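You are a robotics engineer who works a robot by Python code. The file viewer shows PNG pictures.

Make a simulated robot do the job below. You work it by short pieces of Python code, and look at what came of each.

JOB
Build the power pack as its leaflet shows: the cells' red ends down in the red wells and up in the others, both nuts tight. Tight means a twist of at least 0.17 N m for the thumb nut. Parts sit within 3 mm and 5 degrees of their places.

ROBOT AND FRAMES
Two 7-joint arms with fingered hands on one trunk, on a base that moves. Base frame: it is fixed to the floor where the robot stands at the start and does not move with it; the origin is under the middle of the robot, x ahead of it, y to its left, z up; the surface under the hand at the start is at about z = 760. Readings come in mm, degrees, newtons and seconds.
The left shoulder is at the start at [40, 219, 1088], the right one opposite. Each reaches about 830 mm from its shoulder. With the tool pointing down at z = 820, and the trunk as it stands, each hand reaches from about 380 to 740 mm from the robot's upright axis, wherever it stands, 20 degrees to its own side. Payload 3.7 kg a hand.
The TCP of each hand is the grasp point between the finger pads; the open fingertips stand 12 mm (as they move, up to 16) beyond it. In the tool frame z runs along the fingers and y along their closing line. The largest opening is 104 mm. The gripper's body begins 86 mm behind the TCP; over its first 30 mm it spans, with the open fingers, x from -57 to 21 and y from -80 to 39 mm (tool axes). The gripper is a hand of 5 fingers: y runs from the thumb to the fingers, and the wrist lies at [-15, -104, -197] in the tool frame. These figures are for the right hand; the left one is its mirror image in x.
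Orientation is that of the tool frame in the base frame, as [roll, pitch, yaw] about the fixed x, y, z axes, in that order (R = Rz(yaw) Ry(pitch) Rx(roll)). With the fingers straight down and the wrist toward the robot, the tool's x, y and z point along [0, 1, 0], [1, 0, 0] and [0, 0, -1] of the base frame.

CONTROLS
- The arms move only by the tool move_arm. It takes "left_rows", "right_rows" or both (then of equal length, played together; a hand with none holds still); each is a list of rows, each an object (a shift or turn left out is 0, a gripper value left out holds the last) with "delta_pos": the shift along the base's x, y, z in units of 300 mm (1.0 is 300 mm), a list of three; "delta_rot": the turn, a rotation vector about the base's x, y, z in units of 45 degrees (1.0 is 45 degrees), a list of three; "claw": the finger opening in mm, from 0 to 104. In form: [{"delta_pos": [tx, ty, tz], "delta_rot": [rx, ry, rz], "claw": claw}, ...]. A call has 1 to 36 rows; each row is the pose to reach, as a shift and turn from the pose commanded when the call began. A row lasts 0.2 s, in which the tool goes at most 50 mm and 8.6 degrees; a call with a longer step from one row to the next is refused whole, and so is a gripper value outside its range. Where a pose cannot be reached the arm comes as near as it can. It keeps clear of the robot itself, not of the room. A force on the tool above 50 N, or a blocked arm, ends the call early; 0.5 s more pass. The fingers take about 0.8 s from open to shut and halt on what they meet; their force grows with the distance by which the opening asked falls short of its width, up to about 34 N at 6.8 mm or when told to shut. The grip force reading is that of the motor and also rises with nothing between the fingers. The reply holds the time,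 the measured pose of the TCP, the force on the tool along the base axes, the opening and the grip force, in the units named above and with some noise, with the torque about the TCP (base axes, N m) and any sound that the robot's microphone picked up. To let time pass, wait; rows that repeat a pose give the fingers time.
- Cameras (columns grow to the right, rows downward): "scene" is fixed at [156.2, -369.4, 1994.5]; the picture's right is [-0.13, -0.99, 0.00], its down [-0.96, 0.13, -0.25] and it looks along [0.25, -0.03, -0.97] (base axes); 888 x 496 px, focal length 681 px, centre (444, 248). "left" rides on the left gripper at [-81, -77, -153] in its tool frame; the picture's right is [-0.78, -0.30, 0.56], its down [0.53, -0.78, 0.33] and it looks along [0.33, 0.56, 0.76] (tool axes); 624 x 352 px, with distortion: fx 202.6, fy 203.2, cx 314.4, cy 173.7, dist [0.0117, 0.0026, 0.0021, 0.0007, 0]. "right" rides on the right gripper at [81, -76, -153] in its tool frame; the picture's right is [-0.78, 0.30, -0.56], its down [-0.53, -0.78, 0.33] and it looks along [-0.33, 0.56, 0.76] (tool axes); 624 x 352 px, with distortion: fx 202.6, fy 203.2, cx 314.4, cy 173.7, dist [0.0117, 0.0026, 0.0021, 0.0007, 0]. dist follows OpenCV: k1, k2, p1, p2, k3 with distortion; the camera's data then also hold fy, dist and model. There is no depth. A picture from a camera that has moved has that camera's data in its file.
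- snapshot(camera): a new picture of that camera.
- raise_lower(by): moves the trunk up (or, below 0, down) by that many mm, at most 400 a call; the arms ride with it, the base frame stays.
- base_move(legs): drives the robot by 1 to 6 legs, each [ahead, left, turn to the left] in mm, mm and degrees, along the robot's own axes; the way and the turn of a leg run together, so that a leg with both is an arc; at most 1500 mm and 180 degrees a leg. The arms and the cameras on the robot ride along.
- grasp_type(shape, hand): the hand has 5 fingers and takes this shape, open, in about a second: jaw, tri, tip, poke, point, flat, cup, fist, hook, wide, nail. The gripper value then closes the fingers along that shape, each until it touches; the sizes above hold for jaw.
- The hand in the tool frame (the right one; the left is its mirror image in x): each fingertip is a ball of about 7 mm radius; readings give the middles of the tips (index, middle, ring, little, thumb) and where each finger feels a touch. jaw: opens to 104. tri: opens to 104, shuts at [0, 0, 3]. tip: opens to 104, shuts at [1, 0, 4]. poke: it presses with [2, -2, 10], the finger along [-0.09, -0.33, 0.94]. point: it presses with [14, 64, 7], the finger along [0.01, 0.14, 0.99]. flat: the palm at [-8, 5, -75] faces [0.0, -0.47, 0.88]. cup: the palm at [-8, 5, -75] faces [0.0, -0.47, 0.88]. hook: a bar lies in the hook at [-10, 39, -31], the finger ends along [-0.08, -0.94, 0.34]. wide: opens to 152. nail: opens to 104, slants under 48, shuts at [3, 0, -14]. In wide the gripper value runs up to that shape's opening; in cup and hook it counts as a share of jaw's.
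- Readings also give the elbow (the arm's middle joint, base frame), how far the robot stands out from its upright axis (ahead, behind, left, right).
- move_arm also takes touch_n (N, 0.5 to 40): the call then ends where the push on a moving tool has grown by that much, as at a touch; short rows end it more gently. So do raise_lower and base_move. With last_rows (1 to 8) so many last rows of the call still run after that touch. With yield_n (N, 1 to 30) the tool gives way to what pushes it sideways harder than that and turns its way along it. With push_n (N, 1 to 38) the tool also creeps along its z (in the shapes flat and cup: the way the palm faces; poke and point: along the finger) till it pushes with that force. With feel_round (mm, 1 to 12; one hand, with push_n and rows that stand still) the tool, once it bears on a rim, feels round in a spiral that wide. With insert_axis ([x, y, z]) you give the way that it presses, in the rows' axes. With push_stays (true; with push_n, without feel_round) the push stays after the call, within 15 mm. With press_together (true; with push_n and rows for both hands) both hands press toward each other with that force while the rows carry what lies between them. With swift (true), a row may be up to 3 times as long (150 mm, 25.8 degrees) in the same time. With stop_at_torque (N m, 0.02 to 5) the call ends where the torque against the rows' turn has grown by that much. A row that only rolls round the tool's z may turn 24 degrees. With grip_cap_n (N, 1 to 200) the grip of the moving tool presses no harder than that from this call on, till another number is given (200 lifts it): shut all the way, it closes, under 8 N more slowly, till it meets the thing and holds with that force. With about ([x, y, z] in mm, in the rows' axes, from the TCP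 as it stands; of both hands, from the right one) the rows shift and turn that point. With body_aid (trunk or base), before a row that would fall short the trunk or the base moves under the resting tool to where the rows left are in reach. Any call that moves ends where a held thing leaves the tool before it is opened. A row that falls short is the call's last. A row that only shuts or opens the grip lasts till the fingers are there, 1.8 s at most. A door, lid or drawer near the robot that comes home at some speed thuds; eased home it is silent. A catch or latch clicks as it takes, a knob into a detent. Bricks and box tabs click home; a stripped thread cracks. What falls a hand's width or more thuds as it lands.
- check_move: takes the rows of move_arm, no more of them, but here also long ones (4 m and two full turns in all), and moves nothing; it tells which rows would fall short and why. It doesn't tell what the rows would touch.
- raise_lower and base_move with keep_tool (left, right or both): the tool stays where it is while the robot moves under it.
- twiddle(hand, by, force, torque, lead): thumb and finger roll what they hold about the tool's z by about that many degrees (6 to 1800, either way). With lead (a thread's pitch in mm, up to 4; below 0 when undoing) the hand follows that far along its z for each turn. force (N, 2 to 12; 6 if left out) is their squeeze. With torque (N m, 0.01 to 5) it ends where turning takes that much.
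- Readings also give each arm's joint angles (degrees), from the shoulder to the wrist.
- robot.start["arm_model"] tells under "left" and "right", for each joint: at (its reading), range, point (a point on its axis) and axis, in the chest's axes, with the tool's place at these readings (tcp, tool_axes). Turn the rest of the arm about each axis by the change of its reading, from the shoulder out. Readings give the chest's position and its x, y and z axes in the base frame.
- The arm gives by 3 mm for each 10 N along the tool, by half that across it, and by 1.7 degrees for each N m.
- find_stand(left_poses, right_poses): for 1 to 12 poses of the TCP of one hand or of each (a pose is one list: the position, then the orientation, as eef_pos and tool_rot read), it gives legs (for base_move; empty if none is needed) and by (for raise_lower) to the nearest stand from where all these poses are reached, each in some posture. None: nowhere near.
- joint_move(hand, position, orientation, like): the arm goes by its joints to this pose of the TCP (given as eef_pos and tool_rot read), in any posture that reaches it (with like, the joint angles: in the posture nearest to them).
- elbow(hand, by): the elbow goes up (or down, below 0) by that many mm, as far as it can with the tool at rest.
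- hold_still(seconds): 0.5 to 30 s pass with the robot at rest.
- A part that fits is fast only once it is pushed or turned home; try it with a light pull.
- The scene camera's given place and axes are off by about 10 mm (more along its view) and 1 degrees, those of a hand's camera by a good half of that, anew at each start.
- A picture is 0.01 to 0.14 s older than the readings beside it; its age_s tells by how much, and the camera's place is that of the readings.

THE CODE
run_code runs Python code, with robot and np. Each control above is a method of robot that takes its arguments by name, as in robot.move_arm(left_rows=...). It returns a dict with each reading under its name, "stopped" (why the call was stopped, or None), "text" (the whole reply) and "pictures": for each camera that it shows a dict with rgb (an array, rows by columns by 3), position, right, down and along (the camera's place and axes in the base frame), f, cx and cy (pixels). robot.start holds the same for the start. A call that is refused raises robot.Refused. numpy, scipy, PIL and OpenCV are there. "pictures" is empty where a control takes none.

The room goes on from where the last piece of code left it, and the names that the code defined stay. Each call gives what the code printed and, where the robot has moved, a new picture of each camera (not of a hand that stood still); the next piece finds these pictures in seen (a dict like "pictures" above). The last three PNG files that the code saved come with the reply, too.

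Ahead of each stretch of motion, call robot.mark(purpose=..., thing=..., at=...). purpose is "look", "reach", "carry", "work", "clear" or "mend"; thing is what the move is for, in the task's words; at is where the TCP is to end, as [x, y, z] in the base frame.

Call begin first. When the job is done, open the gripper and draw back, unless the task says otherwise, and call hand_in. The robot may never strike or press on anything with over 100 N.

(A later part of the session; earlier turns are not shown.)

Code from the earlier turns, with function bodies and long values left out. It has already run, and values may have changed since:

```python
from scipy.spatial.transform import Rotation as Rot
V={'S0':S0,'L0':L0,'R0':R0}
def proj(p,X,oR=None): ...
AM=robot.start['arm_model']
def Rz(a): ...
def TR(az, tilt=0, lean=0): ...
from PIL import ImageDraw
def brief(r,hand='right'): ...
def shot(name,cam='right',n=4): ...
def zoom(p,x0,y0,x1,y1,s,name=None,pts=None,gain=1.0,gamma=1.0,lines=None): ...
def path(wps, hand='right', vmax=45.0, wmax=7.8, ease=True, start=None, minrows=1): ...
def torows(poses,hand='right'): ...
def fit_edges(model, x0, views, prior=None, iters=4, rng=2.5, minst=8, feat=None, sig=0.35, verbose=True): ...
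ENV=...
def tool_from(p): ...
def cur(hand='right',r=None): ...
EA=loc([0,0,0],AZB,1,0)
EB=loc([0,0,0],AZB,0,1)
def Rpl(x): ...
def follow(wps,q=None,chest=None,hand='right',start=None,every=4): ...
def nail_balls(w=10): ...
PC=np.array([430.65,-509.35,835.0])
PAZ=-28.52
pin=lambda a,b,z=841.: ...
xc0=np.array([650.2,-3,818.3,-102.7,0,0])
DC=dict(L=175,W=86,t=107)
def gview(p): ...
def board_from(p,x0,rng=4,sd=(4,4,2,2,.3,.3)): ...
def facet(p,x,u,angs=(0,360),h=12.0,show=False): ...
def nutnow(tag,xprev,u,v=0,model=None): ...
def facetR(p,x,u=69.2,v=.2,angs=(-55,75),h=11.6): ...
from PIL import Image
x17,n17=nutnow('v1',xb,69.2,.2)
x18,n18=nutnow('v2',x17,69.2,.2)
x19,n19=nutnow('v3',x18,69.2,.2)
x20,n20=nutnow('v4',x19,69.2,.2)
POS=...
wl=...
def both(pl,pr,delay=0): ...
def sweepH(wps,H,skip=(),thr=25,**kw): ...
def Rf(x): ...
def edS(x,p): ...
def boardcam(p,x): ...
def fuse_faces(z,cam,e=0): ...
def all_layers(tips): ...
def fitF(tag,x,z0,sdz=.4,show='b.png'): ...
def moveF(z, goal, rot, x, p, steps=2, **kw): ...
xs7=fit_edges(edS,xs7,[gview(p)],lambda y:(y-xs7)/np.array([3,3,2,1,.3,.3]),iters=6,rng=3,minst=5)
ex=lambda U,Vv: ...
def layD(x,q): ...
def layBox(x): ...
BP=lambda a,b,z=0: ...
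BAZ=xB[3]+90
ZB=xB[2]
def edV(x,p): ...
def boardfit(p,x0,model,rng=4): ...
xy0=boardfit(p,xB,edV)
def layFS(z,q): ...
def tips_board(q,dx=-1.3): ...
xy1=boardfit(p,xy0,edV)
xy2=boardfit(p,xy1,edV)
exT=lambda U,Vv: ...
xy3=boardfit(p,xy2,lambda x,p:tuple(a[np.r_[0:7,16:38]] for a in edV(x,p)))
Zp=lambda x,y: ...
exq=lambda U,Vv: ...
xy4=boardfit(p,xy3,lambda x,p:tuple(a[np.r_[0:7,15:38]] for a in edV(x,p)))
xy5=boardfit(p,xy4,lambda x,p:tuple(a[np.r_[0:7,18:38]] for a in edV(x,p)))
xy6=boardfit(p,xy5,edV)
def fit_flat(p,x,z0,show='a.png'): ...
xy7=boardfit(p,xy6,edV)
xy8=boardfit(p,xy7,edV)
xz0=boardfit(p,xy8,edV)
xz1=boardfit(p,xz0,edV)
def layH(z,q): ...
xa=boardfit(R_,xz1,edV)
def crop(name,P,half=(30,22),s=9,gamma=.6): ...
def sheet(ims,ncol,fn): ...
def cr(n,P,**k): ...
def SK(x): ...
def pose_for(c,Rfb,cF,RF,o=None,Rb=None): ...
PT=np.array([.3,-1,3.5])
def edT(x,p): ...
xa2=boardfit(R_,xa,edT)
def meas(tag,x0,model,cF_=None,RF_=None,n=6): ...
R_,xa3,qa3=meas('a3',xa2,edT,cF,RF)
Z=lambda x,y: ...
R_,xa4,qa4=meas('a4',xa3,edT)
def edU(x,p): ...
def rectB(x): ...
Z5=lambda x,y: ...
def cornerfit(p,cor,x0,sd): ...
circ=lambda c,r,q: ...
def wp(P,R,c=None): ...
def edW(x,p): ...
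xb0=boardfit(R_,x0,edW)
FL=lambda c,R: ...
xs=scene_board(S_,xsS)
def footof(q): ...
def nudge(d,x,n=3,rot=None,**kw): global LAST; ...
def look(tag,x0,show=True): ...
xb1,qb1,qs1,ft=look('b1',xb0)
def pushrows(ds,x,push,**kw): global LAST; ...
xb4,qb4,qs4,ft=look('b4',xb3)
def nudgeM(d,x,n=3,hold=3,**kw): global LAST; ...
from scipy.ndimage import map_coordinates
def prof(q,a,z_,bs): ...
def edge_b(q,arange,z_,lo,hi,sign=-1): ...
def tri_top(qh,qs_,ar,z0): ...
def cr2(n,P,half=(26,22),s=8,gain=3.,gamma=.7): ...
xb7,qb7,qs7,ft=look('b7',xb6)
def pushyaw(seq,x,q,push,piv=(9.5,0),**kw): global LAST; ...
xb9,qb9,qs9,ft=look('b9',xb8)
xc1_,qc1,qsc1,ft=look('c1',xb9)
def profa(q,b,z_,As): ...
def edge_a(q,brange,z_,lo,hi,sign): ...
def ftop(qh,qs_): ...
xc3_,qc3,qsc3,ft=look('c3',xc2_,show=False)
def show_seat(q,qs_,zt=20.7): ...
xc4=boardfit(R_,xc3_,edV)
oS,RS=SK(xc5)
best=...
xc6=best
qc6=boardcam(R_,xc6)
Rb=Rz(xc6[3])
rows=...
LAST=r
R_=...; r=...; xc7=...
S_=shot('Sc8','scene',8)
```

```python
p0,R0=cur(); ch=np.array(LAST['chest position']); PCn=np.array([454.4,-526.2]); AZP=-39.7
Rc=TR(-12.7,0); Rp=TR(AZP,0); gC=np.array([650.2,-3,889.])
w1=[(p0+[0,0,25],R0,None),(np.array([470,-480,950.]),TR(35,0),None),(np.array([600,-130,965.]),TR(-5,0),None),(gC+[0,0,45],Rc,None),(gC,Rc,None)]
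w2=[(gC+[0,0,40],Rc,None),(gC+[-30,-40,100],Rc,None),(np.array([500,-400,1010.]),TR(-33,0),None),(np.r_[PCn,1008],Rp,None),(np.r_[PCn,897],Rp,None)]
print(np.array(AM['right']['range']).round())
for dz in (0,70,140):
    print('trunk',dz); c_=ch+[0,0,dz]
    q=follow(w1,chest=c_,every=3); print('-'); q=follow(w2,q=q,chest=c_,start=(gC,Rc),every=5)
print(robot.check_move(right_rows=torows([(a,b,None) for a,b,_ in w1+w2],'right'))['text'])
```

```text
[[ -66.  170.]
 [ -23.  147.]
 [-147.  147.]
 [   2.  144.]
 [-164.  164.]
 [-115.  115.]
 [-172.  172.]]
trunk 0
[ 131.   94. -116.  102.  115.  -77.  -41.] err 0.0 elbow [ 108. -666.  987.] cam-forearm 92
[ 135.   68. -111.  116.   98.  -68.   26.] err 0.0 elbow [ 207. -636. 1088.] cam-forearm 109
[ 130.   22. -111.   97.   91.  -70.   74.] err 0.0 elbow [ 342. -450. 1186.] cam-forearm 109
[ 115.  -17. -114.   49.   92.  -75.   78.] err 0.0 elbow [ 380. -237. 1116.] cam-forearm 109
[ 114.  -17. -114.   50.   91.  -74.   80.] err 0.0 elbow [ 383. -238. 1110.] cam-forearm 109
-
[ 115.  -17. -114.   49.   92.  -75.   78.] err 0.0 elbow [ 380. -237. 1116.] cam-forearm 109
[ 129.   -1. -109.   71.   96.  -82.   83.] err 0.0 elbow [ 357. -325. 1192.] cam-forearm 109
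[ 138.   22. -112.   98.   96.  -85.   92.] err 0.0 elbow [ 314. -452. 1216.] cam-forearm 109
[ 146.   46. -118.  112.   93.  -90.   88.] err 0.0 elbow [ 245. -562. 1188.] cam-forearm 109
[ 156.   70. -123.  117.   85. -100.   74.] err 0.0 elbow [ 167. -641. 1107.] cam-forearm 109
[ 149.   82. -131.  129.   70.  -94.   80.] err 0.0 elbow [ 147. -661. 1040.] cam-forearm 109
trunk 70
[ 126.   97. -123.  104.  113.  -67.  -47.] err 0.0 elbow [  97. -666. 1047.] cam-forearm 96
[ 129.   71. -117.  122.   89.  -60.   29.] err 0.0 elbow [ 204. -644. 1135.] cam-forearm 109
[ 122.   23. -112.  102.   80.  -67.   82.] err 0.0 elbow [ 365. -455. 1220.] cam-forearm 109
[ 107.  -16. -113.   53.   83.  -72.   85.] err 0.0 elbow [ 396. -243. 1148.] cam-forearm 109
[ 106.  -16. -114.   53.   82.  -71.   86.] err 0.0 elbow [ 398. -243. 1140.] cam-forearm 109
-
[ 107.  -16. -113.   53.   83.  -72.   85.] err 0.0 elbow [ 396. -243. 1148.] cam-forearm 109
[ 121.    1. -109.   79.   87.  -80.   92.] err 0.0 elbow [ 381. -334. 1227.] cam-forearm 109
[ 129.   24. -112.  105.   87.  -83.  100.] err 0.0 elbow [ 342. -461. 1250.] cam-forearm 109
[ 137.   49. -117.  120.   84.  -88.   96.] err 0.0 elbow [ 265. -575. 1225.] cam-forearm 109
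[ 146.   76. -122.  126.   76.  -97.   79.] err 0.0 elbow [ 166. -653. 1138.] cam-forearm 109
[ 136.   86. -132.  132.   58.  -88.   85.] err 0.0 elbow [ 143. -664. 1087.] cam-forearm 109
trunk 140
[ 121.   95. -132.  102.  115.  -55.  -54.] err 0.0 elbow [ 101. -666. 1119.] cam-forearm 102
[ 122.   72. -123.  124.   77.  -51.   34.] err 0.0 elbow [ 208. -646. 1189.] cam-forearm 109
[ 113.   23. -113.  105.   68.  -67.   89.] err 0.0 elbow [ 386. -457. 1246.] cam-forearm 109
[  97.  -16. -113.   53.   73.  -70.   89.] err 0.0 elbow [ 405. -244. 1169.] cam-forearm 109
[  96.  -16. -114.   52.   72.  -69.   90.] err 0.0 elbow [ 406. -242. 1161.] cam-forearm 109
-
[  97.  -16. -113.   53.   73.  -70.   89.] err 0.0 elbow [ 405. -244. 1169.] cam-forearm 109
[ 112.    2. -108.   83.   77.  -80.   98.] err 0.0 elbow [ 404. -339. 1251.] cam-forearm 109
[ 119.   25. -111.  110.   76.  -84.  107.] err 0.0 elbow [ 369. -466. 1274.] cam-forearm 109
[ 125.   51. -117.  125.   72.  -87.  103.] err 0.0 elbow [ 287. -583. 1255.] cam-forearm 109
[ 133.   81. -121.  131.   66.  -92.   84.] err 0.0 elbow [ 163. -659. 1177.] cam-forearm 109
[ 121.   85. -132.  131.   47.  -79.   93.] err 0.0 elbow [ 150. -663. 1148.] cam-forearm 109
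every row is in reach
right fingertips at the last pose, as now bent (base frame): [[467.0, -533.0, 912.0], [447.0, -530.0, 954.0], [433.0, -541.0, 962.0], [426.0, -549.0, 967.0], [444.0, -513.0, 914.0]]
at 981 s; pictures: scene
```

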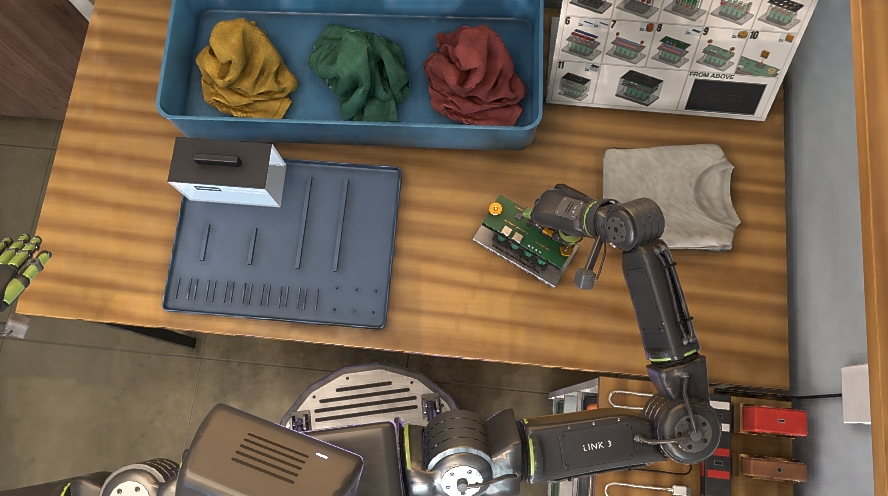

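```python
for n,x in (('Ra2',xa2),('Ra3',xa3),('Ra4',xa4)): print(n,'left',facet(V[n],x,-70))
for n,x in (('Rb0',xb0),('Rb1',xb1),('Rb9',xb9),('Rc1',xc1_),('Rc3',xc3_)): print(n,'left',facet(V[n],x,-70),'right',facetR(V[n],x,angs=(-150,10)),facet(V[n],x,69.2,angs=(-170,20)))
sheet([crop('Ra4',xa4[:3]+Rpl(xa4)@[-70,0,12],half=(24,24),s=12),crop('Rc3',xc3_[:3]+Rpl(xc3_)@[69.2,0,12],half=(24,24),s=12)],2,'a.png')
```

```text
Ra2 left (np.float64(13.0), np.float64(0.109), np.float64(0.131), array([-0.8, -0.7]))
Ra3 left (np.float64(12.4), np.float64(0.112), np.float64(0.137), array([-0.7, -0.8]))
Ra4 left (np.float64(11.9), np.float64(0.101), np.float64(0.113), array([-0.6, -0.7]))
Rb0 left (np.float64(13.0), np.float64(0.07), np.float64(0.143), array([ 0.1, -0.4])) right (9.3, 0.083, 0.697) (np.float64(22.6), np.float64(0.107), np.float64(0.074), array([0., 0.]))
Rb1 left (np.float64(13.1), np.float64(0.087), np.float64(0.109), array([ 0.1, -0.2])) right (8.0, 0.125, 0.711) (np.float64(22.8), np.float64(0.076), np.float64(0.123), array([0., 0.]))
Rb9 left (np.float64(12.9), np.float64(0.092), np.float64(0.095), array([ 0.1, -0.1])) right (12.1, 0.289, 0.674) (np.float64(21.3), np.float64(0.061), np.float64(0.107), array([0., 0.]))
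Rc1 left (np.float64(12.3), np.float64(0.062), np.float64(0.153), array([0., 0.])) right (14.7, 0.354, 0.597) (np.float64(22.2), np.float64(0.09), np.float64(0.079), array([0., 0.]))
Rc3 left (np.float64(12.8), np.float64(0.075), np.float64(0.091), array([-0.3, -0.1])) right (15.9, 0.181, 0.529) (np.float64(22.4), np.float64(0.095), np.float64(0.096), array([0., 0.]))
at 981 s; pictures: a.png
```

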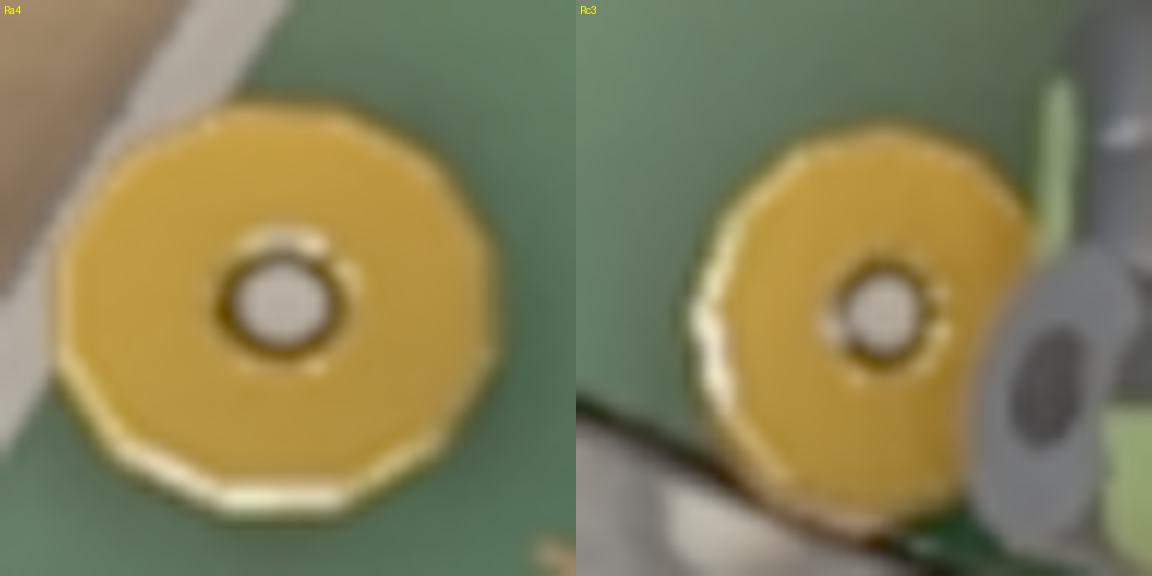

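```python
sheet([cr(n,BP(69.2,0,12),half=(30,22),s=7) for n in ['Rv0','Rv1','Rv2','Rv3','Rv4','Rw0','Rx2','Rx4','Rx7']],3,'a.png')
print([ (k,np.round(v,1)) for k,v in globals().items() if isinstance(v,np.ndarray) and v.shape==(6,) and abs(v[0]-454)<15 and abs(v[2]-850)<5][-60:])
```

```text
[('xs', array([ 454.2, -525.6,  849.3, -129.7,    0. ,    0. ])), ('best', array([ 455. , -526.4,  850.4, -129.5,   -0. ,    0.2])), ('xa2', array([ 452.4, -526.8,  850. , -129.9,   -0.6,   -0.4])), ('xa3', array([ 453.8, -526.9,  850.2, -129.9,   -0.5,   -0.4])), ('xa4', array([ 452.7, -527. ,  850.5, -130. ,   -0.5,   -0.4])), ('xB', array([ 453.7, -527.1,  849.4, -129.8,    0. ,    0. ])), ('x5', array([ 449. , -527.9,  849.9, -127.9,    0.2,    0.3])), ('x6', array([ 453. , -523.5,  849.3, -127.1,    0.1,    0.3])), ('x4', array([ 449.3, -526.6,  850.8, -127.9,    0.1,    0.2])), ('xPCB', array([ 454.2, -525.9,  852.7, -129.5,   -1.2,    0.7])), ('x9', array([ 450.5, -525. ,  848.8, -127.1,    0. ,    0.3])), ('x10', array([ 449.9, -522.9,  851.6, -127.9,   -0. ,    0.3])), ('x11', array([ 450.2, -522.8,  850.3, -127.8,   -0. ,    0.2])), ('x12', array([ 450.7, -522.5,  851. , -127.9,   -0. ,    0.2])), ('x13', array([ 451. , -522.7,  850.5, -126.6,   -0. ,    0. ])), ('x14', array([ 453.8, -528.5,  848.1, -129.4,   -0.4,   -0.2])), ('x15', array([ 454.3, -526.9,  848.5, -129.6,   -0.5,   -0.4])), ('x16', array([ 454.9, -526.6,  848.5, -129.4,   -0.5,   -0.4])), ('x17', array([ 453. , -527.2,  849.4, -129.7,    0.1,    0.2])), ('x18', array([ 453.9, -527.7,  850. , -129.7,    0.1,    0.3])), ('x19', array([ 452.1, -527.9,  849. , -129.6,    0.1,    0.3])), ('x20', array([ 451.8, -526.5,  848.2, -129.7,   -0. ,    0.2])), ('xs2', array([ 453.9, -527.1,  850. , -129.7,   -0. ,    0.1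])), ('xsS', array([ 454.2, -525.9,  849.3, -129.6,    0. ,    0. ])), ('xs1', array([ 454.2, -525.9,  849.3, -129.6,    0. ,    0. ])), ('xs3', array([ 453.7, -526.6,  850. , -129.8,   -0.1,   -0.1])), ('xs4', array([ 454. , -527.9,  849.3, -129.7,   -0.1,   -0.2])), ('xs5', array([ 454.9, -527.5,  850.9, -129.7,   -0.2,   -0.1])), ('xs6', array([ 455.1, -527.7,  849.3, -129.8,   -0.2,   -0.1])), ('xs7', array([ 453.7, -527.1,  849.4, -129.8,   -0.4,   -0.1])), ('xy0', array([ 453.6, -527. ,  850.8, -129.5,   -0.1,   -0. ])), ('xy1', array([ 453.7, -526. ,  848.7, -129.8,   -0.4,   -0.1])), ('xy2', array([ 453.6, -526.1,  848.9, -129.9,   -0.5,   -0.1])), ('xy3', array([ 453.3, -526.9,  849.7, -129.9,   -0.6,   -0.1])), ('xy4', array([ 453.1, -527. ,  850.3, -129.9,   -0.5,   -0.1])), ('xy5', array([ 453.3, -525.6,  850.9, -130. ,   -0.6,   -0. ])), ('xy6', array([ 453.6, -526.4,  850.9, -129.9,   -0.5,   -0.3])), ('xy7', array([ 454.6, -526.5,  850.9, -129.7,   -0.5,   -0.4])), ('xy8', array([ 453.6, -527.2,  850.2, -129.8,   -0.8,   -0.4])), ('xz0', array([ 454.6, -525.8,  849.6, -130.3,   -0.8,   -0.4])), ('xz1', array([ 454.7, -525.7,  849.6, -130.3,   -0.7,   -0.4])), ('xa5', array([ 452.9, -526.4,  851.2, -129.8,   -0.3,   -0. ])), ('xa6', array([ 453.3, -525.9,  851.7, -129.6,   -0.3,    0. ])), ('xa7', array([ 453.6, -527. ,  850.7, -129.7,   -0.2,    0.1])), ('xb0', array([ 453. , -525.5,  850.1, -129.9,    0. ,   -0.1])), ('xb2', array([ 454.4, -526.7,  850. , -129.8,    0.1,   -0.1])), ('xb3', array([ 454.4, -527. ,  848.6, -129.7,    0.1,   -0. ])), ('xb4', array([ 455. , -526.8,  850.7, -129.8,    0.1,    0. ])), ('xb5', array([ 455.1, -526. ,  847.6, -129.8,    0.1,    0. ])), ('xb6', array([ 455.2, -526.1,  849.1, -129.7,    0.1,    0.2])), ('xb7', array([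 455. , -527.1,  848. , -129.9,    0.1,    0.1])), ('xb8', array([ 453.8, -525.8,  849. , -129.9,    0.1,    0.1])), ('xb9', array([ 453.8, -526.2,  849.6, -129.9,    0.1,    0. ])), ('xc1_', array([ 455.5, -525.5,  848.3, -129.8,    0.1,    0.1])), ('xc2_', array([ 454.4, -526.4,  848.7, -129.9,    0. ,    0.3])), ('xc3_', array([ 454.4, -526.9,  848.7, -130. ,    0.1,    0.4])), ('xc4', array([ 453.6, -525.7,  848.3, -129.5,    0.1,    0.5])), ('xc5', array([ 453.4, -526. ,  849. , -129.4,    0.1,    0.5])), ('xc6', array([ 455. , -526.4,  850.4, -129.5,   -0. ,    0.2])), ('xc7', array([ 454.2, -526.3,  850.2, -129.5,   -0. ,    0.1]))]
at 981 s; pictures: a.png
```

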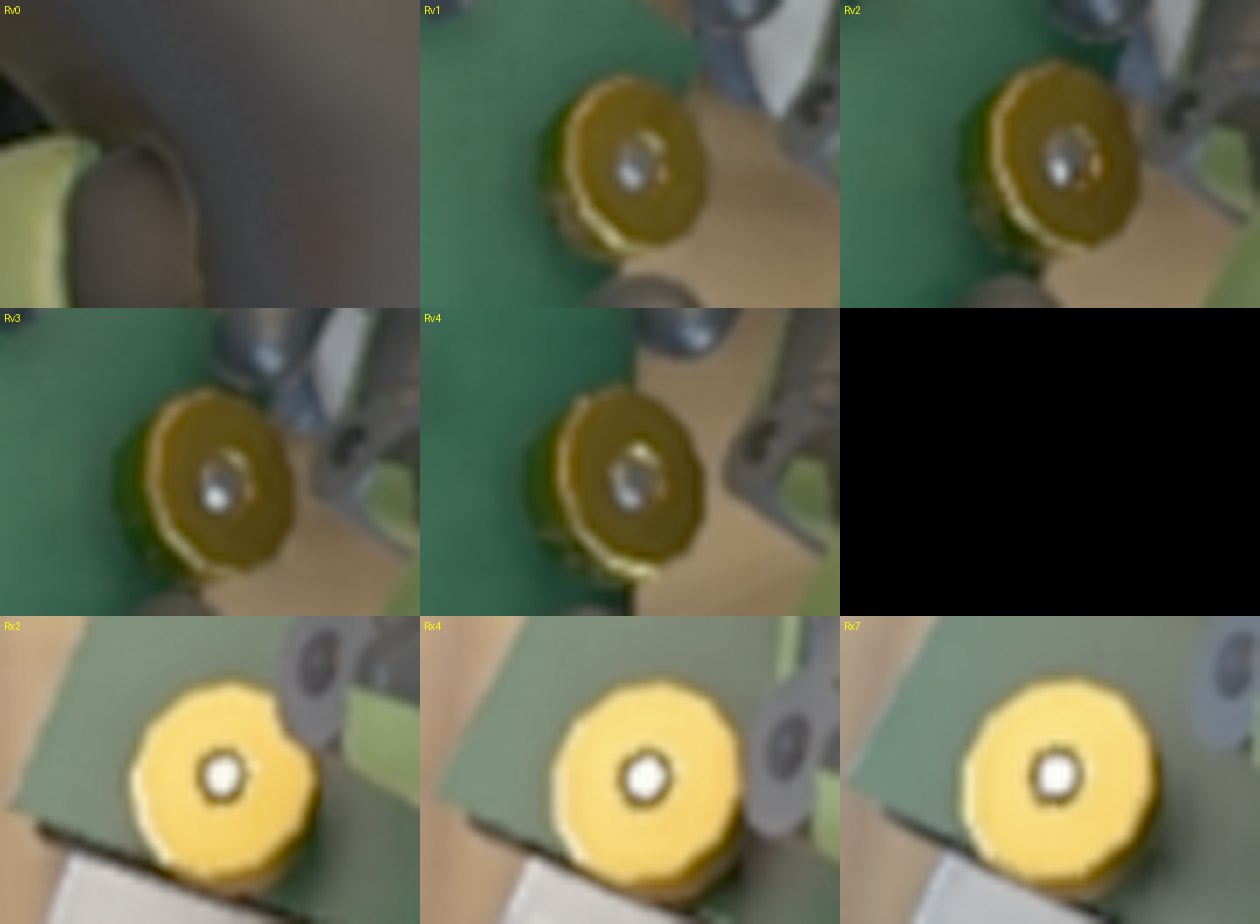

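```python
def ngon(p,x,u,angs,chan,h=11.8,v=0.,sign=-1):
    R=Rpl(np.r_[x[:4],0,0]); c=x[:3]+R@[u,v,h]; f=p['f32']; F=f@np.array(chan,np.float32); th=np.radians(np.arange(angs[0],angs[1],2.)); rr=np.arange(9.6,13.4,.05); d=np.zeros(2)
    for it in range(4):
        X=c+R@np.r_[d,0]+(np.stack([np.outer(np.cos(th),rr),np.outer(np.sin(th),rr),np.zeros((len(th),len(rr)))],-1))@R.T
        uv=proj(p,X.reshape(-1,3)); S=map_coordinates(F,[uv[:,1],uv[:,0]],order=3).reshape(len(th),len(rr))
        g=np.clip(sign*np.gradient(S,axis=1),0,None)**3; re=(g*rr).sum(1)/(g.sum(1)+1e-9)
        A=np.c_[np.ones_like(th),np.cos(th),np.sin(th)]; k=np.linalg.lstsq(np.vstack([A,[3,0,0]]),np.r_[re,3*11.4],rcond=None)[0]; d=d+k[1:3]
    s=(th-th.mean()); A=np.c_[np.ones_like(s),s,s**2,s**3,s**4,np.cos(12*th),np.sin(12*th)]; k2=np.linalg.lstsq(A,re,rcond=None)[0]
    return round(float(np.degrees(np.arctan2(k2[-1],k2[-2]))/12%30),1),round(float(np.hypot(*k2[-2:])),3),round(float((re-A@k2).std()),3),d.round(2),round(k[0],2)
def fitB(n,x0,model):
    x0=np.array(x0); return fit_edges(model,x0,[gview(V[n])],lambda y:(y-x0)/np.array([3,3,2,.5,.3,.3]),iters=9,rng=3,minst=5)
V['Rv4']['pk']='R'
xv=board_from(V['Rv4'],x20); print('Rv4',facetR(V['Rv4'],xv),ngon(V['Rv4'],xv,69.2,(-55,100),[0,.5,1],sign=1),ngon(V['Rv4'],xv,69.2,(110,260),[1,-.5,0]))
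for n in ('Rx4','Rx7'):
    x=fitB(n,xs7,edS); print(n,ngon(V[n],x,69.2,(-200,-30),[1,0,0]),ngon(V[n],x,69.2,(100,300),[1,0,0]),facet(V[n],x,69.2))
for n,x in (('Rb0',xb0),('Rb9',xb9),('Rc3',xc3_)): print(n,ngon(V[n],x,69.2,(-190,-30),[1,0,0]),ngon(V[n],x,69.2,(-170,20),[1,0,-1.2]))
def orthonut(n,x,u):
    R=Rpl(np.r_[x[:4],0,0]); c=x[:3]+R@[u,0,11.8]; g=np.arange(-15,15,.075); A_,B_=np.meshgrid(g,-g); uv=proj(V[n],c+np.c_[A_.ravel(),B_.ravel(),0*A_.ravel()]@R.T)
    im=np.stack([map_coordinates(V[n]['f32'][...,k],[uv[:,1],uv[:,0]],order=3) for k in range(3)],1).reshape(len(g),len(g),3); im=Image.fromarray((np.clip(im/255,0,1)**.7*255).astype(np.uint8)); ImageDraw.Draw(im).text((4,4),n,fill=(255,0,0)); return im
sheet([orthonut('Rv4',xv,69.2),orthonut('Rx7',fitB('Rx7',xs7,edS),69.2),orthonut('Rc3',xc3_,69.2)],3,'a.png')
```

```text
fit [ 451.74 -526.45  848.3  -129.66   -0.03    0.24] +- [0.12 0.08 0.27 0.06 0.25 0.19] n [48] rms 0.13
Rv4 (16.9, 0.145, 0.073) (14.2, 0.148, 0.089, array([0.46, 0.75]), np.float64(11.22)) (14.3, 0.127, 0.066, array([0.23, 0.58]), np.float64(11.55))
fit [ 454.02 -527.81  848.97 -129.77   -0.37   -0.11] +- [0.11 0.18 0.41 0.1  0.29 0.18] n [49] rms 0.23
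Rx4 (14.2, 0.12, 0.053, array([ 0.04, -0.  ]), np.float64(11.29)) (14.1, 0.138, 0.047, array([ 0.05, -0.11]), np.float64(11.24)) (np.float64(13.6), np.float64(0.13), np.float64(0.092), array([-0.1, -0.1]))
fit [ 453.68 -527.09  849.35 -129.79   -0.43   -0.15] +- [0.11 0.16 0.39 0.1  0.29 0.17] n [51] rms 0.19
Rx7 (13.5, 0.125, 0.053, array([0.32, 0.32]), np.float64(11.29)) (13.5, 0.126, 0.054, array([0.38, 0.29]), np.float64(11.3)) (np.float64(13.5), np.float64(0.126), np.float64(0.087), array([0. , 0.2]))
Rb0 (20.4, 0.124, 0.058, array([0.44, 0.49]), np.float64(11.42)) (17.5, 0.084, 0.261, array([0.18, 1.16]), np.float64(11.51))
Rb9 (20.2, 0.137, 0.071, array([0.69, 0.69]), np.float64(11.4)) (19.5, 0.064, 0.293, array([0.36, 1.38]), np.float64(11.48))
Rc3 (20.7, 0.15, 0.068, array([0.66, 0.87]), np.float64(11.43)) (19.0, 0.081, 0.307, array([0.42, 1.74]), np.float64(11.65))
fit [ 453.68 -527.09  849.35 -129.79   -0.43   -0.15] +- [0.11 0.16 0.39 0.1  0.29 0.17] n [51] rms 0.19
at 981 s; pictures: a.png
```

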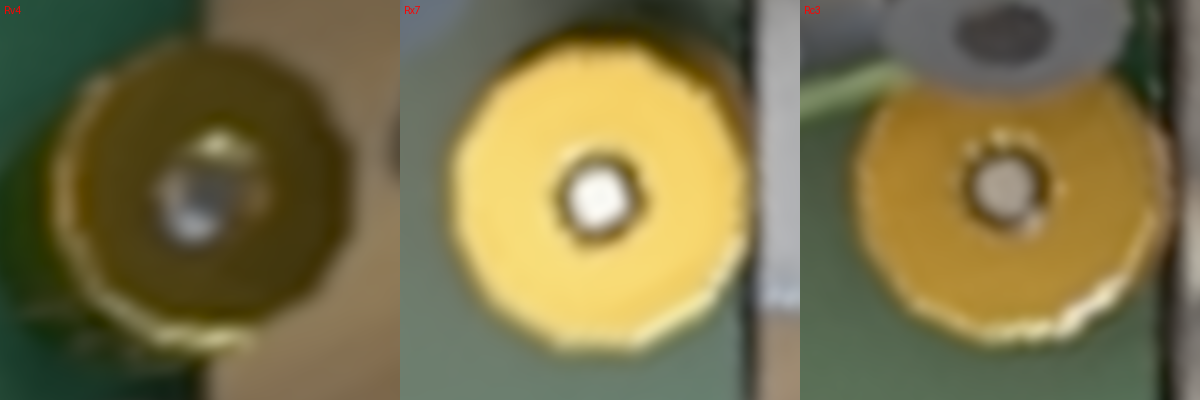

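```python
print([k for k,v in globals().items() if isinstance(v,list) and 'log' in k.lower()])
for n,x in (('Rv1',x17),('Rv2',x18),('Rv3',x19),('Rv4',xv),('Ra2',xa2),('Ra4',xa4),('Rb0',xb0),('Rc3',xc3_)):
    print(n,'left',ngon(V[n],x,-70.2,(-180,180),[1,0,-1.]),ngon(V[n],x,-70.2,(-70,70),[1,0,0]))
for n,x in (('Rv1',x17),('Rv2',x18),('Rv3',x19),('Rv4',xv)): print(n,'right',ngon(V[n],x,69.2,(-55,75),[0,.5,1],sign=1),ngon(V[n],x,69.2,(110,260),[1,-.5,0]))
```

```text
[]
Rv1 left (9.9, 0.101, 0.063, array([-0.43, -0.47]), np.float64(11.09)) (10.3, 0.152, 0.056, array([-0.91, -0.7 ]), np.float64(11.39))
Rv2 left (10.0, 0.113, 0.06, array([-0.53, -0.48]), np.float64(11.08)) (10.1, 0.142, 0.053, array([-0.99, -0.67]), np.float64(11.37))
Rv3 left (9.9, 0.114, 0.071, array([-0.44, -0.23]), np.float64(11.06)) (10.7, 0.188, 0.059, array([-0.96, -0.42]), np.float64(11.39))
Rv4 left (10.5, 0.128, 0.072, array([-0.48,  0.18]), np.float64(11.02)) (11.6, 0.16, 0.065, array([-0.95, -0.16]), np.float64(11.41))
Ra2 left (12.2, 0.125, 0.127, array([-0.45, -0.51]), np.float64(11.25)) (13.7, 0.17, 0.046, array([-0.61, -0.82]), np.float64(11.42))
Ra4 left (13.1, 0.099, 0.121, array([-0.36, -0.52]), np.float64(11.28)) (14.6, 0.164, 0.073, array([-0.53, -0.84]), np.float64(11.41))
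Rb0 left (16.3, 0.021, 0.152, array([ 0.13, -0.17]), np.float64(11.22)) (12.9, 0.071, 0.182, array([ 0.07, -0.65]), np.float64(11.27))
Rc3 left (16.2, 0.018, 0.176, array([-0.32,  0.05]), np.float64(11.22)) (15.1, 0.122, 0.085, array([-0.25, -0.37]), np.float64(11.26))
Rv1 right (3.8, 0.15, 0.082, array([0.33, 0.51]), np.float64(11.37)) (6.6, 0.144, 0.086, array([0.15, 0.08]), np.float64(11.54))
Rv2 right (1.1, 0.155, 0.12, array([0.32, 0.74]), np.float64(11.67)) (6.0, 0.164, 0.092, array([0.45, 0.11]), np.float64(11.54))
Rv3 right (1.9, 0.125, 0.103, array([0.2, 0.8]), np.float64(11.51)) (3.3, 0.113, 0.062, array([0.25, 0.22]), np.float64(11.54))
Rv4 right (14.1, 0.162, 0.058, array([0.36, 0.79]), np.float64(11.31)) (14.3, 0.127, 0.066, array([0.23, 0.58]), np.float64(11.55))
at 981 s; pictures: none, as the robot has not moved
```

```python
import io,contextlib
def q_(f,*a,**k):
    with contextlib.redirect_stdout(io.StringIO()): return f(*a,**k)
XS={'Ry0':xy0,'Ry1':xy1,'Ry2':xy2,'Ry3':xy3,'Ry4':xy4,'Ry5':xy5,'Ry6':xy6,'Ry7':xy7,'Ry8':xy8,'Rz0':xz0,'Rz1':xz1,'Ra1':xa,'Ra2':xa2,'Ra3':xa3,'Ra4':xa4,'Rb0':xb0,'Rb1':xb1,'Rb4':xb4,'Rb7':xb7,'Rb9':xb9,'Rc1':xc1_,'Rc3':xc3_,'Rc4':xc4,'Rc6':xc6,'Rc7':xc7}
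XS={**{n:q_(fitB,n,xs7,edS) for n in ('Rx2','Rx3','Rx4','Rx5','Rx6','Rx7')},**XS}
for n,x in XS.items():
    try: print(n,V[n].get('time_s'),'left',facet(V[n],x,-70.2)[:3],ngon(V[n],x,-70.2,(-90,90),[1,0,0])[:3])
    except Exception as e: print(n,e)
sheet([orthonut(n,XS[n],69.2).resize((300,300)) for n in ['Rx7','Ry0','Ry1','Ry3','Ry5','Ry6','Ry7','Ry8','Rz1','Ra1','Rb0','Rc4']],4,'a.png')
```

```text
Rx2 None left (np.float64(6.9), np.float64(0.055), np.float64(0.354)) (13.0, 0.039, 0.208)
Rx3 None left (np.float64(9.7), np.float64(0.106), np.float64(0.145)) (9.1, 0.162, 0.156)
Rx4 None left (np.float64(13.0), np.float64(0.128), np.float64(0.379)) (10.4, 0.191, 0.212)
Rx5 None left (np.float64(12.8), np.float64(0.066), np.float64(0.157)) (9.6, 0.094, 0.181)
Rx6 None left (np.float64(12.3), np.float64(0.158), np.float64(0.302)) (11.4, 0.234, 0.179)
Rx7 None left (np.float64(10.5), np.float64(0.075), np.float64(0.119)) (8.3, 0.089, 0.12)
Ry0 None left (np.float64(13.4), np.float64(0.076), np.float64(0.111)) (17.0, 0.068, 0.099)
Ry1 None left (np.float64(13.0), np.float64(0.085), np.float64(0.112)) (15.2, 0.115, 0.07)
Ry2 None left (np.float64(11.2), np.float64(0.07), np.float64(0.113)) (13.3, 0.098, 0.089)
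Ry3 None left (np.float64(11.3), np.float64(0.106), np.float64(0.102)) (11.8, 0.116, 0.117)
Ry4 None left (np.float64(10.3), np.float64(0.068), np.float64(0.075)) (10.3, 0.082, 0.064)
Ry5 None left (np.float64(12.6), np.float64(0.102), np.float64(0.088)) (13.1, 0.107, 0.121)
Ry6 None left (np.float64(11.7), np.float64(0.092), np.float64(0.098)) (12.2, 0.117, 0.135)
Ry7 None left (np.float64(11.5), np.float64(0.064), np.float64(0.09)) (13.3, 0.072, 0.07)
Ry8 None left (np.float64(11.5), np.float64(0.087), np.float64(0.084)) (12.3, 0.099, 0.118)
Rz0 None left (np.float64(13.6), np.float64(0.076), np.float64(0.074)) (15.1, 0.076, 0.084)
Rz1 None left (np.float64(11.3), np.float64(0.054), np.float64(0.121)) (13.2, 0.058, 0.084)
Ra1 None left (np.float64(11.8), np.float64(0.054), np.float64(0.121)) (13.7, 0.055, 0.085)
Ra2 None left (np.float64(13.0), np.float64(0.109), np.float64(0.131)) (13.2, 0.156, 0.061)
Ra3 None left (np.float64(12.4), np.float64(0.112), np.float64(0.137)) (13.5, 0.148, 0.064)
Ra4 None left (np.float64(11.9), np.float64(0.101), np.float64(0.113)) (13.9, 0.152, 0.074)
Rb0 None left (np.float64(13.0), np.float64(0.07), np.float64(0.143)) (14.0, 0.08, 0.165)
Rb1 None left (np.float64(13.1), np.float64(0.087), np.float64(0.109)) (13.1, 0.117, 0.081)
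Rb4 None left (np.float64(13.3), np.float64(0.129), np.float64(0.114)) (13.3, 0.175, 0.125)
Rb7 None left (np.float64(13.5), np.float64(0.12), np.float64(0.112)) (13.0, 0.181, 0.158)
Rb9 None left (np.float64(12.9), np.float64(0.092), np.float64(0.095)) (14.2, 0.108, 0.098)
Rc1 None left (np.float64(12.3), np.float64(0.062), np.float64(0.153)) (11.8, 0.058, 0.186)
Rc3 None left (np.float64(12.8), np.float64(0.075), np.float64(0.091)) (13.4, 0.115, 0.097)
Rc4 None left (np.float64(12.2), np.float64(0.065), np.float64(0.098)) (9.9, 0.049, 0.093)
Rc6 None left (np.float64(14.5), np.float64(0.073), np.float64(0.12)) (17.8, 0.094, 0.118)
Rc7 None left (np.float64(12.1), np.float64(0.09), np.float64(0.096)) (11.7, 0.089, 0.128)
at 981 s; pictures: a.png
```

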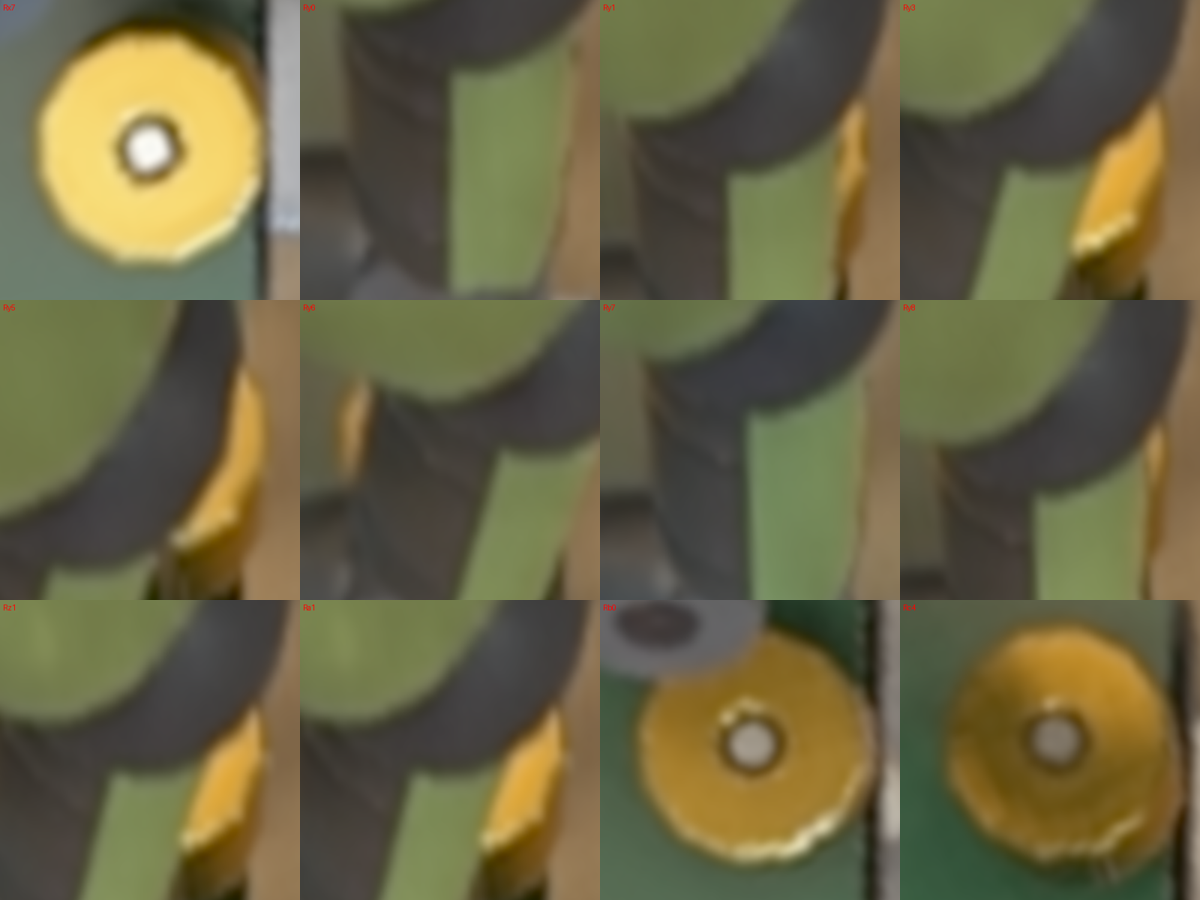

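```python
back=-np.array([np.cos(np.radians(-62)),np.sin(np.radians(-62)),0])
tlH=wl[0][0]-[0,0,16]-4*back; RlH=wl[0][1]; print('old left hold',tlH.round(1),Rot.from_matrix(RlH).as_euler('xyz',degrees=True).round(1),PAZ,PC,EA,EB)
t3,R3=V['Rv3']['rt']; print('good grip: stud foot in tool',((x19[:3]+Rpl(x19)@[69.2,.2,0]-t3)@R3).round(2),Rot.from_matrix(R3).as_euler('xyz',degrees=True).round(1))
t2,R2=V['Rv2']['rt']; print('v2',((x18[:3]+Rpl(x18)@[69.2,.2,0]-t2)@R2).round(2))
tipM=np.array([11.2,105.5,-17.6]); print('tipM at hold',(((tlH+RlH@tipM)[:2]-PC[:2])@np.array([EA[:2],EB[:2]]).T).round(1),(tlH+RlH@tipM)[2])
RL=TR(PAZ-26,0,11); gH=pin(-2,-54,797)-RL@tipM; gLL=pin(-2,-38,780)-RL@tipM; print(gH,gLL)
wpsL=[(np.array([440,-130,930.]),TR(-25,0,5),None),(gH+[-5,50,45],TR(PAZ-20,0,10),None),(gH,RL,None),(gLL,RL,None),(tlH,RlH,None)]
follow(wpsL,hand='left',every=5); print(robot.check_move(left_rows=torows(wpsL,'left'))['text'])
Image.fromarray(V['Sh4']['rgb']).save('a.png')
```

```text
old left hold [ 364.5 -415.4  725.2] [163.1  -0.9  27.3] -39.69427035522429 [ 454.41 -525.98  835.  ] [-0.64 -0.77  0.  ] [ 0.77 -0.64  0.  ]
good grip: stud foot in tool [ 1.73 -0.14 -3.74] [179.9   0.1  55. ]
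v2 [ 0.69 -0.98 -4.96]
tipM at hold [  0.1 -47.5] 772.9056007429349
[ 362.68 -403.24  759.59] [ 375.   -413.46  742.59]
[ 92.  92. -59. 123.  91. -89.  30.] err 0.0 elbow [ 111.  407. 1007.] cam-forearm 78
[ 95.  71. -59. 134.  87. -92.  53.] err 0.0 elbow [ 224.  384. 1016.] cam-forearm 65
[ 97.  43. -66. 134.  77. -95.  70.] err 0.0 elbow [ 348.  293. 1037.] cam-forearm 54
[ 97.  19. -73. 126.  65. -89.  73.] err 0.0 elbow [ 411.  173. 1038.] cam-forearm 58
[ 89.   1. -84. 121.  50. -79.  71.] err 0.0 elbow [425.  78. 996.] cam-forearm 69
[ 80. -12. -96.  98.  41. -56.  58.] err 0.0 elbow [408.   6. 940.] cam-forearm 83
[ 73. -12. -99. 100.  24. -58.  65.] err 0.0 elbow [399.   7. 903.] cam-forearm 82
every row is in reach
left fingertips at the last pose, as now bent (base frame): [[392.0, -494.0, 773.0], [417.0, -494.0, 770.0], [432.0, -477.0, 777.0], [441.0, -445.0, 784.0], [346.0, -471.0, 786.0]]
at 981 s; pictures: scene, a.png
```

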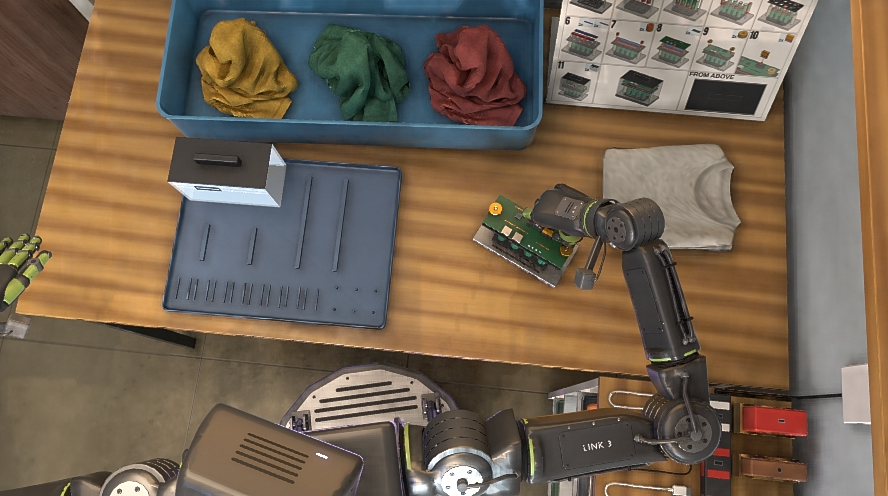

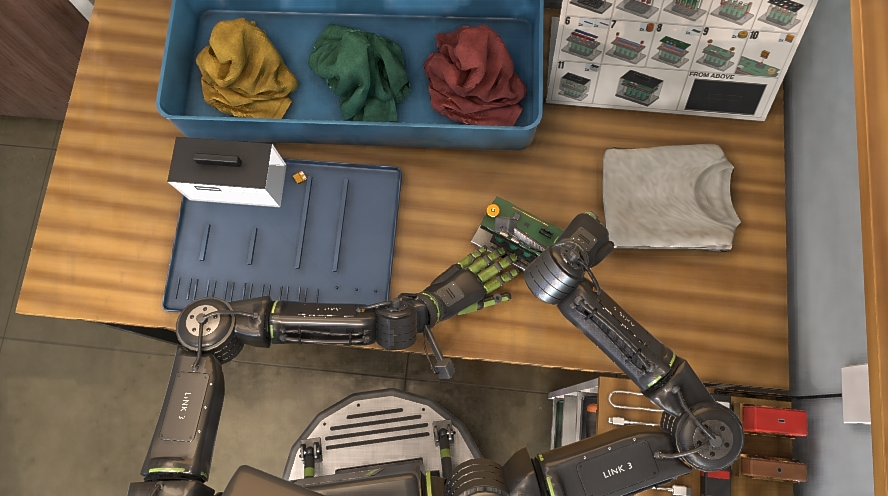

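```python
ENV['fuse']=('b',BP(28,10,0),BAZ,9.5,2.75,ZB+20.7)
xb=np.r_[453.3,-526.8,849.5,-129.7,0,0]
nR=xb[:3]+Rpl(xb)@[69.2,.2,0]; RgN=TR(-35); FT=np.array([1.7,-.2,-3.8]); gR=nR-RgN@FT; print(gR)
tr,Rr=cur()
wr=[(tr+[0,0,8],Rr,24),(tr+[0,0,20],Rz(-5)@Rr,28),(tr*.5+gR*.5+[0,0,27],TR(5),34),(gR+[0,0,15],RgN,34)]
sweepH(wr[1:],nail_balls(34),start=(wr[0][0],wr[0][1]))
wpsL=[(np.array([425,60,905.]),TR(-12,0,12),None),(np.array([400,-200,850.]),TR(-40,0,14),None),(gH+[-5,45,35],TR(PAZ-22,0,12),None),(gH,RL,None)]
follow(wpsL,hand='left',every=6)
pl=path(wpsL,'left',vmax=44); pr=[(tr,Rr,24)]+path(wr,'right',vmax=9,wmax=5); print(len(pl),len(pr))
rows=both(pl,pr); print(robot.check_move(**rows)['text'])
for k in range(0,len(pl),2): print(pl[k][0].round(),(pl[k][0]+pl[k][1]@tipM).round())
```

```text
[ 408.44 -581.68  845.7 ]
clear {'socket': (20.6, 0.02), 'nutR': (11.2, 1.0), 'fuse': (12.6, 0.02), 'pcb': (18.3, 1.0), 'plate': (24.7, 1.0)}
[ 92.  94. -59. 124.  91. -88.  30.] err 0.0 elbow [ 104.  407. 1007.] cam-forearm 79
[ 91.  85. -60. 141.  82. -81.  50.] err 1.0 elbow [ 152.  404. 1007.] cam-forearm 74
[ 87.  59. -61. 141.  71. -88.  63.] err 20.8 elbow [286. 352. 996.] cam-forearm 64
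[ 81.  34. -66. 141.  55. -94.  70.] err 13.2 elbow [379. 251. 963.] cam-forearm 55
[ 77.  16. -76. 136.  40. -90.  69.] err 0.0 elbow [411. 160. 934.] cam-forearm 60
[ 75.   0. -83. 121.  37. -79.  62.] err 0.0 elbow [415.  72. 919.] cam-forearm 72
[ 72. -11. -89. 100.  38. -64.  50.] err 0.0 elbow [400.  11. 901.] cam-forearm 82
18 21
left hand would fall short: row 5, 6, 7, 8, 9, 10, 11, 12, 13, 14, 15, 16, 17, 18, 19, 20, 21 (row 5: joint 4 at its end (1 is at the shoulder); short by 37.0 mm and 3.0 degrees; another posture of the arm reaches the last pose; with body_aid the robot looks for a place from which the rows are in reach)
left fingertips at the last pose, as now bent (base frame): [[389.0, -487.0, 798.0], [413.0, -488.0, 794.0], [429.0, -472.0, 802.0], [441.0, -442.0, 811.0], [345.0, -463.0, 817.0]]
right fingertips at the last pose, as now bent (base frame): [[421.0, -587.0, 875.0], [401.0, -586.0, 917.0], [389.0, -599.0, 925.0], [382.0, -607.0, 930.0], [397.0, -570.0, 877.0]]
[423. 249. 943.] [529. 259. 957.]
[425. 167. 927.] [529. 168. 952.]
[425.  84. 910.] [526.  77. 946.]
[423.   2. 893.] [521. -18. 933.]
[416. -80. 877.] [ 509. -115.  918.]
[ 406. -162.  860.] [ 492. -210.  902.]
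[ 390. -241.  839.] [ 467. -304.  880.]
[ 364. -317.  813.] [ 429. -393.  853.]
[ 360. -389.  772.] [ 413. -475.  810.]
at 981 s; pictures: scene
```

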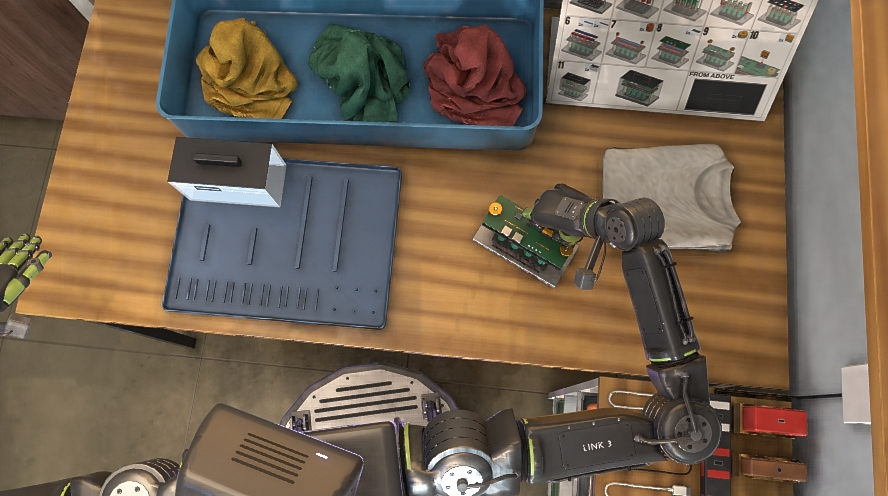

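```python
wpsL=[(np.array([475,70,925.]),TR(-10,0,3),None),(np.array([450,-170,865.]),TR(-36,0,9),None),(gH+[0,45,38],TR(PAZ-22,0,11),None),(gH,RL,None)]
follow(wpsL,hand='left',every=6)
pl=path(wpsL,'left',vmax=44); pr=[(tr,Rr,24)]+path(wr,'right',vmax=9,wmax=5.5); print(len(pl),len(pr))
rows=both(pl,pr); print(robot.check_move(**rows)['text'])
for k in range(0,len(pl),2): print(pl[k][0].round(),(pl[k][0]+pl[k][1]@tipM).round())
```

```text
[ 92.  92. -59. 122.  91. -89.  30.] err 0.0 elbow [ 113.  407. 1007.] cam-forearm 78
[ 92.  75. -61. 129.  82. -88.  47.] err 0.0 elbow [ 206.  392. 1009.] cam-forearm 71
[ 91.  56. -65. 133.  72. -89.  60.] err 0.0 elbow [ 297.  344. 1009.] cam-forearm 64
[ 89.  38. -71. 133.  62. -87.  66.] err 0.0 elbow [368. 271. 998.] cam-forearm 64
[ 86.  21. -78. 127.  51. -82.  66.] err 0.0 elbow [410. 183. 978.] cam-forearm 68
[ 83.   4. -84. 121.  44. -77.  65.] err 0.0 elbow [423.  94. 959.] cam-forearm 72
[ 77.  -9. -91. 103.  40. -63.  56.] err 0.0 elbow [409.  19. 929.] cam-forearm 82
[ 76. -11. -92. 100.  40. -61.  55.] err 0.0 elbow [406.  11. 924.] cam-forearm 83
18 19
every row is in reach
left fingertips at the last pose, as now bent (base frame): [[389.0, -487.0, 798.0], [413.0, -488.0, 794.0], [429.0, -472.0, 802.0], [441.0, -442.0, 811.0], [345.0, -463.0, 817.0]]
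right fingertips at the last pose, as now bent (base frame): [[421.0, -587.0, 875.0], [401.0, -586.0, 917.0], [389.0, -599.0, 925.0], [382.0, -607.0, 930.0], [397.0, -570.0, 877.0]]
[432. 250. 946.] [538. 260. 959.]
[460. 168. 939.] [567. 170. 956.]
[475.  83. 927.] [580.  77. 949.]
[472.  -2. 911.] [574. -23. 937.]
[463. -86. 889.] [ 560. -122.  919.]
[ 450. -169.  865.] [ 539. -219.  899.]
[ 416. -245.  843.] [ 494. -310.  878.]
[ 373. -317.  818.] [ 439. -393.  854.]
[ 363. -389.  773.] [ 416. -475.  811.]
at 981 s; pictures: scene
```

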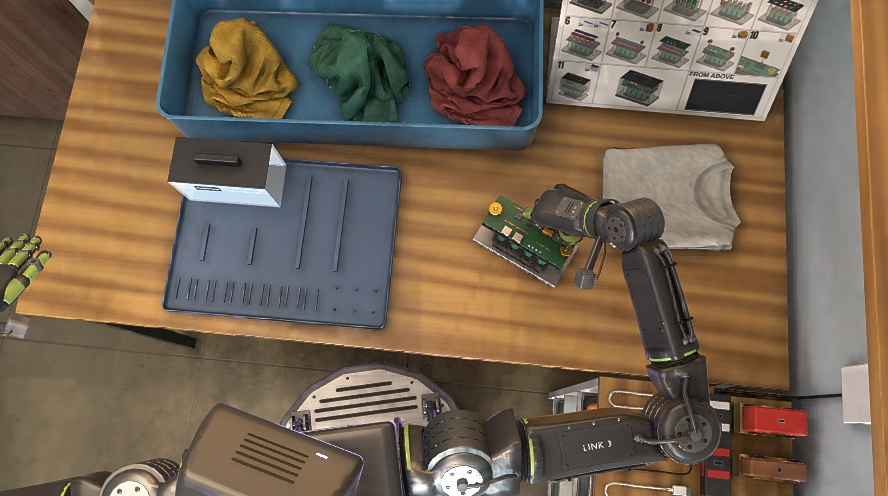

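```python
robot.mark(purpose='mend',thing='right thumb nut',at=gR.round(0).tolist())
r=robot.move_arm(**rows); LAST=r; brief(r); brief(r,'left')
x21,n21=nutnow('d1',xb,69.2,.2)
print('left',facet(V['Rd1'],x21,-70),'right',ngon(V['Rd1'],x21,69.2,(-55,75),[0,.5,1],sign=1),ngon(V['Rd1'],x21,69.2,(110,260),[1,-.5,0]))
t,R=cur('left'); F=np.array(LAST['left_fingertips'])@R.T+t; print([(round((f-PC)@EA,1),round((f-PC)@EB,1),round(f[2],1)) for f in F])
zoom(V['Sd1'],420,190,600,320,6,'a.png',gamma=.7,pts={n:f[None] for n,f in zip('imrlt',F)},lines=[[PT['bsNL'],PT['bsNR']]])
```

```text
t 985.8 stopped: None | pos [408.1, -581.6, 862.1] rot [-179.9, -0.1, 55.1] F [0.7, -0.2, -0.2] T [0.0, -0.01, 0.01] w 34.1 gf 0.0
  q [130.3, 102.6, -110.1, 133.0, 63.5, -93.3, 60.8] tips [2.3, 24.4, -14.2] [2.6, -24.8, -14.7] chest [68.6, -134.3, 995.4]
  >> left joints allow a turn about the tool's z of: [90.0, -40.0]
  >> right joints allow a turn about the tool's z of: [40.0, -220.0]
t 985.8 stopped: None | pos [362.2, -402.9, 758.9] rot [169.2, -0.2, 24.5] F [-0.1, -0.6, 0.7] T [0.0, 0.03, 0.03] w 0.0 gf 0.1
  q [76.3, -10.0, -92.2, 101.7, 39.0, -61.5, 55.3] tips [-10.9, 92.4, -20.4] [-40.3, 56.3, -47.1] chest [68.6, -134.3, 995.4]
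  >> left joints allow a turn about the tool's z of: [90.0, -40.0]
  >> right joints allow a turn about the tool's z of: [40.0, -220.0]
fit [ 451.82 -526.77  850.63 -129.81    0.13    0.1 ] +- [0.29 0.12 0.44 0.1  0.26 0.22] n [49] rms 0.16
stud foot in tool [ 1.23 -0.87 11.45] nut middle [ 1.24 -0.87  3.45]
left (np.float64(13.6), np.float64(0.118), np.float64(0.062), array([-0.1, -0.2])) right (21.2, 0.118, 0.082, array([0.76, 0.69]), np.float64(11.3)) (21.0, 0.033, 0.081, array([0.78, 0.5 ]), np.float64(11.6))
[(np.float64(12.6), np.float64(-76.1), np.float64(795.8)), (np.float64(-1.6), np.float64(-56.7), np.float64(793.2)), (np.float64(-24.0), np.float64(-53.7), np.float64(800.7)), (np.float64(-54.8), np.float64(-64.0), np.float64(808.9)), (np.float64(21.2), np.float64(-125.4), np.float64(815.2))]
Traceback (most recent call last):
  File "code481", line 6, in <module>
    zoom(V['Sd1'],420,190,600,320,6,'a.png',gamma=.7,pts={n:f[None] for n,f in zip('imrlt',F)},lines=[[PT['bsNL'],PT['bsNR']]])
                                                                                                       ~~^^^^^^^^
IndexError: only integers, slices (`:`), ellipsis (`...`), numpy.newaxis (`None`) and integer or boolean arrays are valid indices
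at 986 s; pictures: scene, right, left, b.png
```

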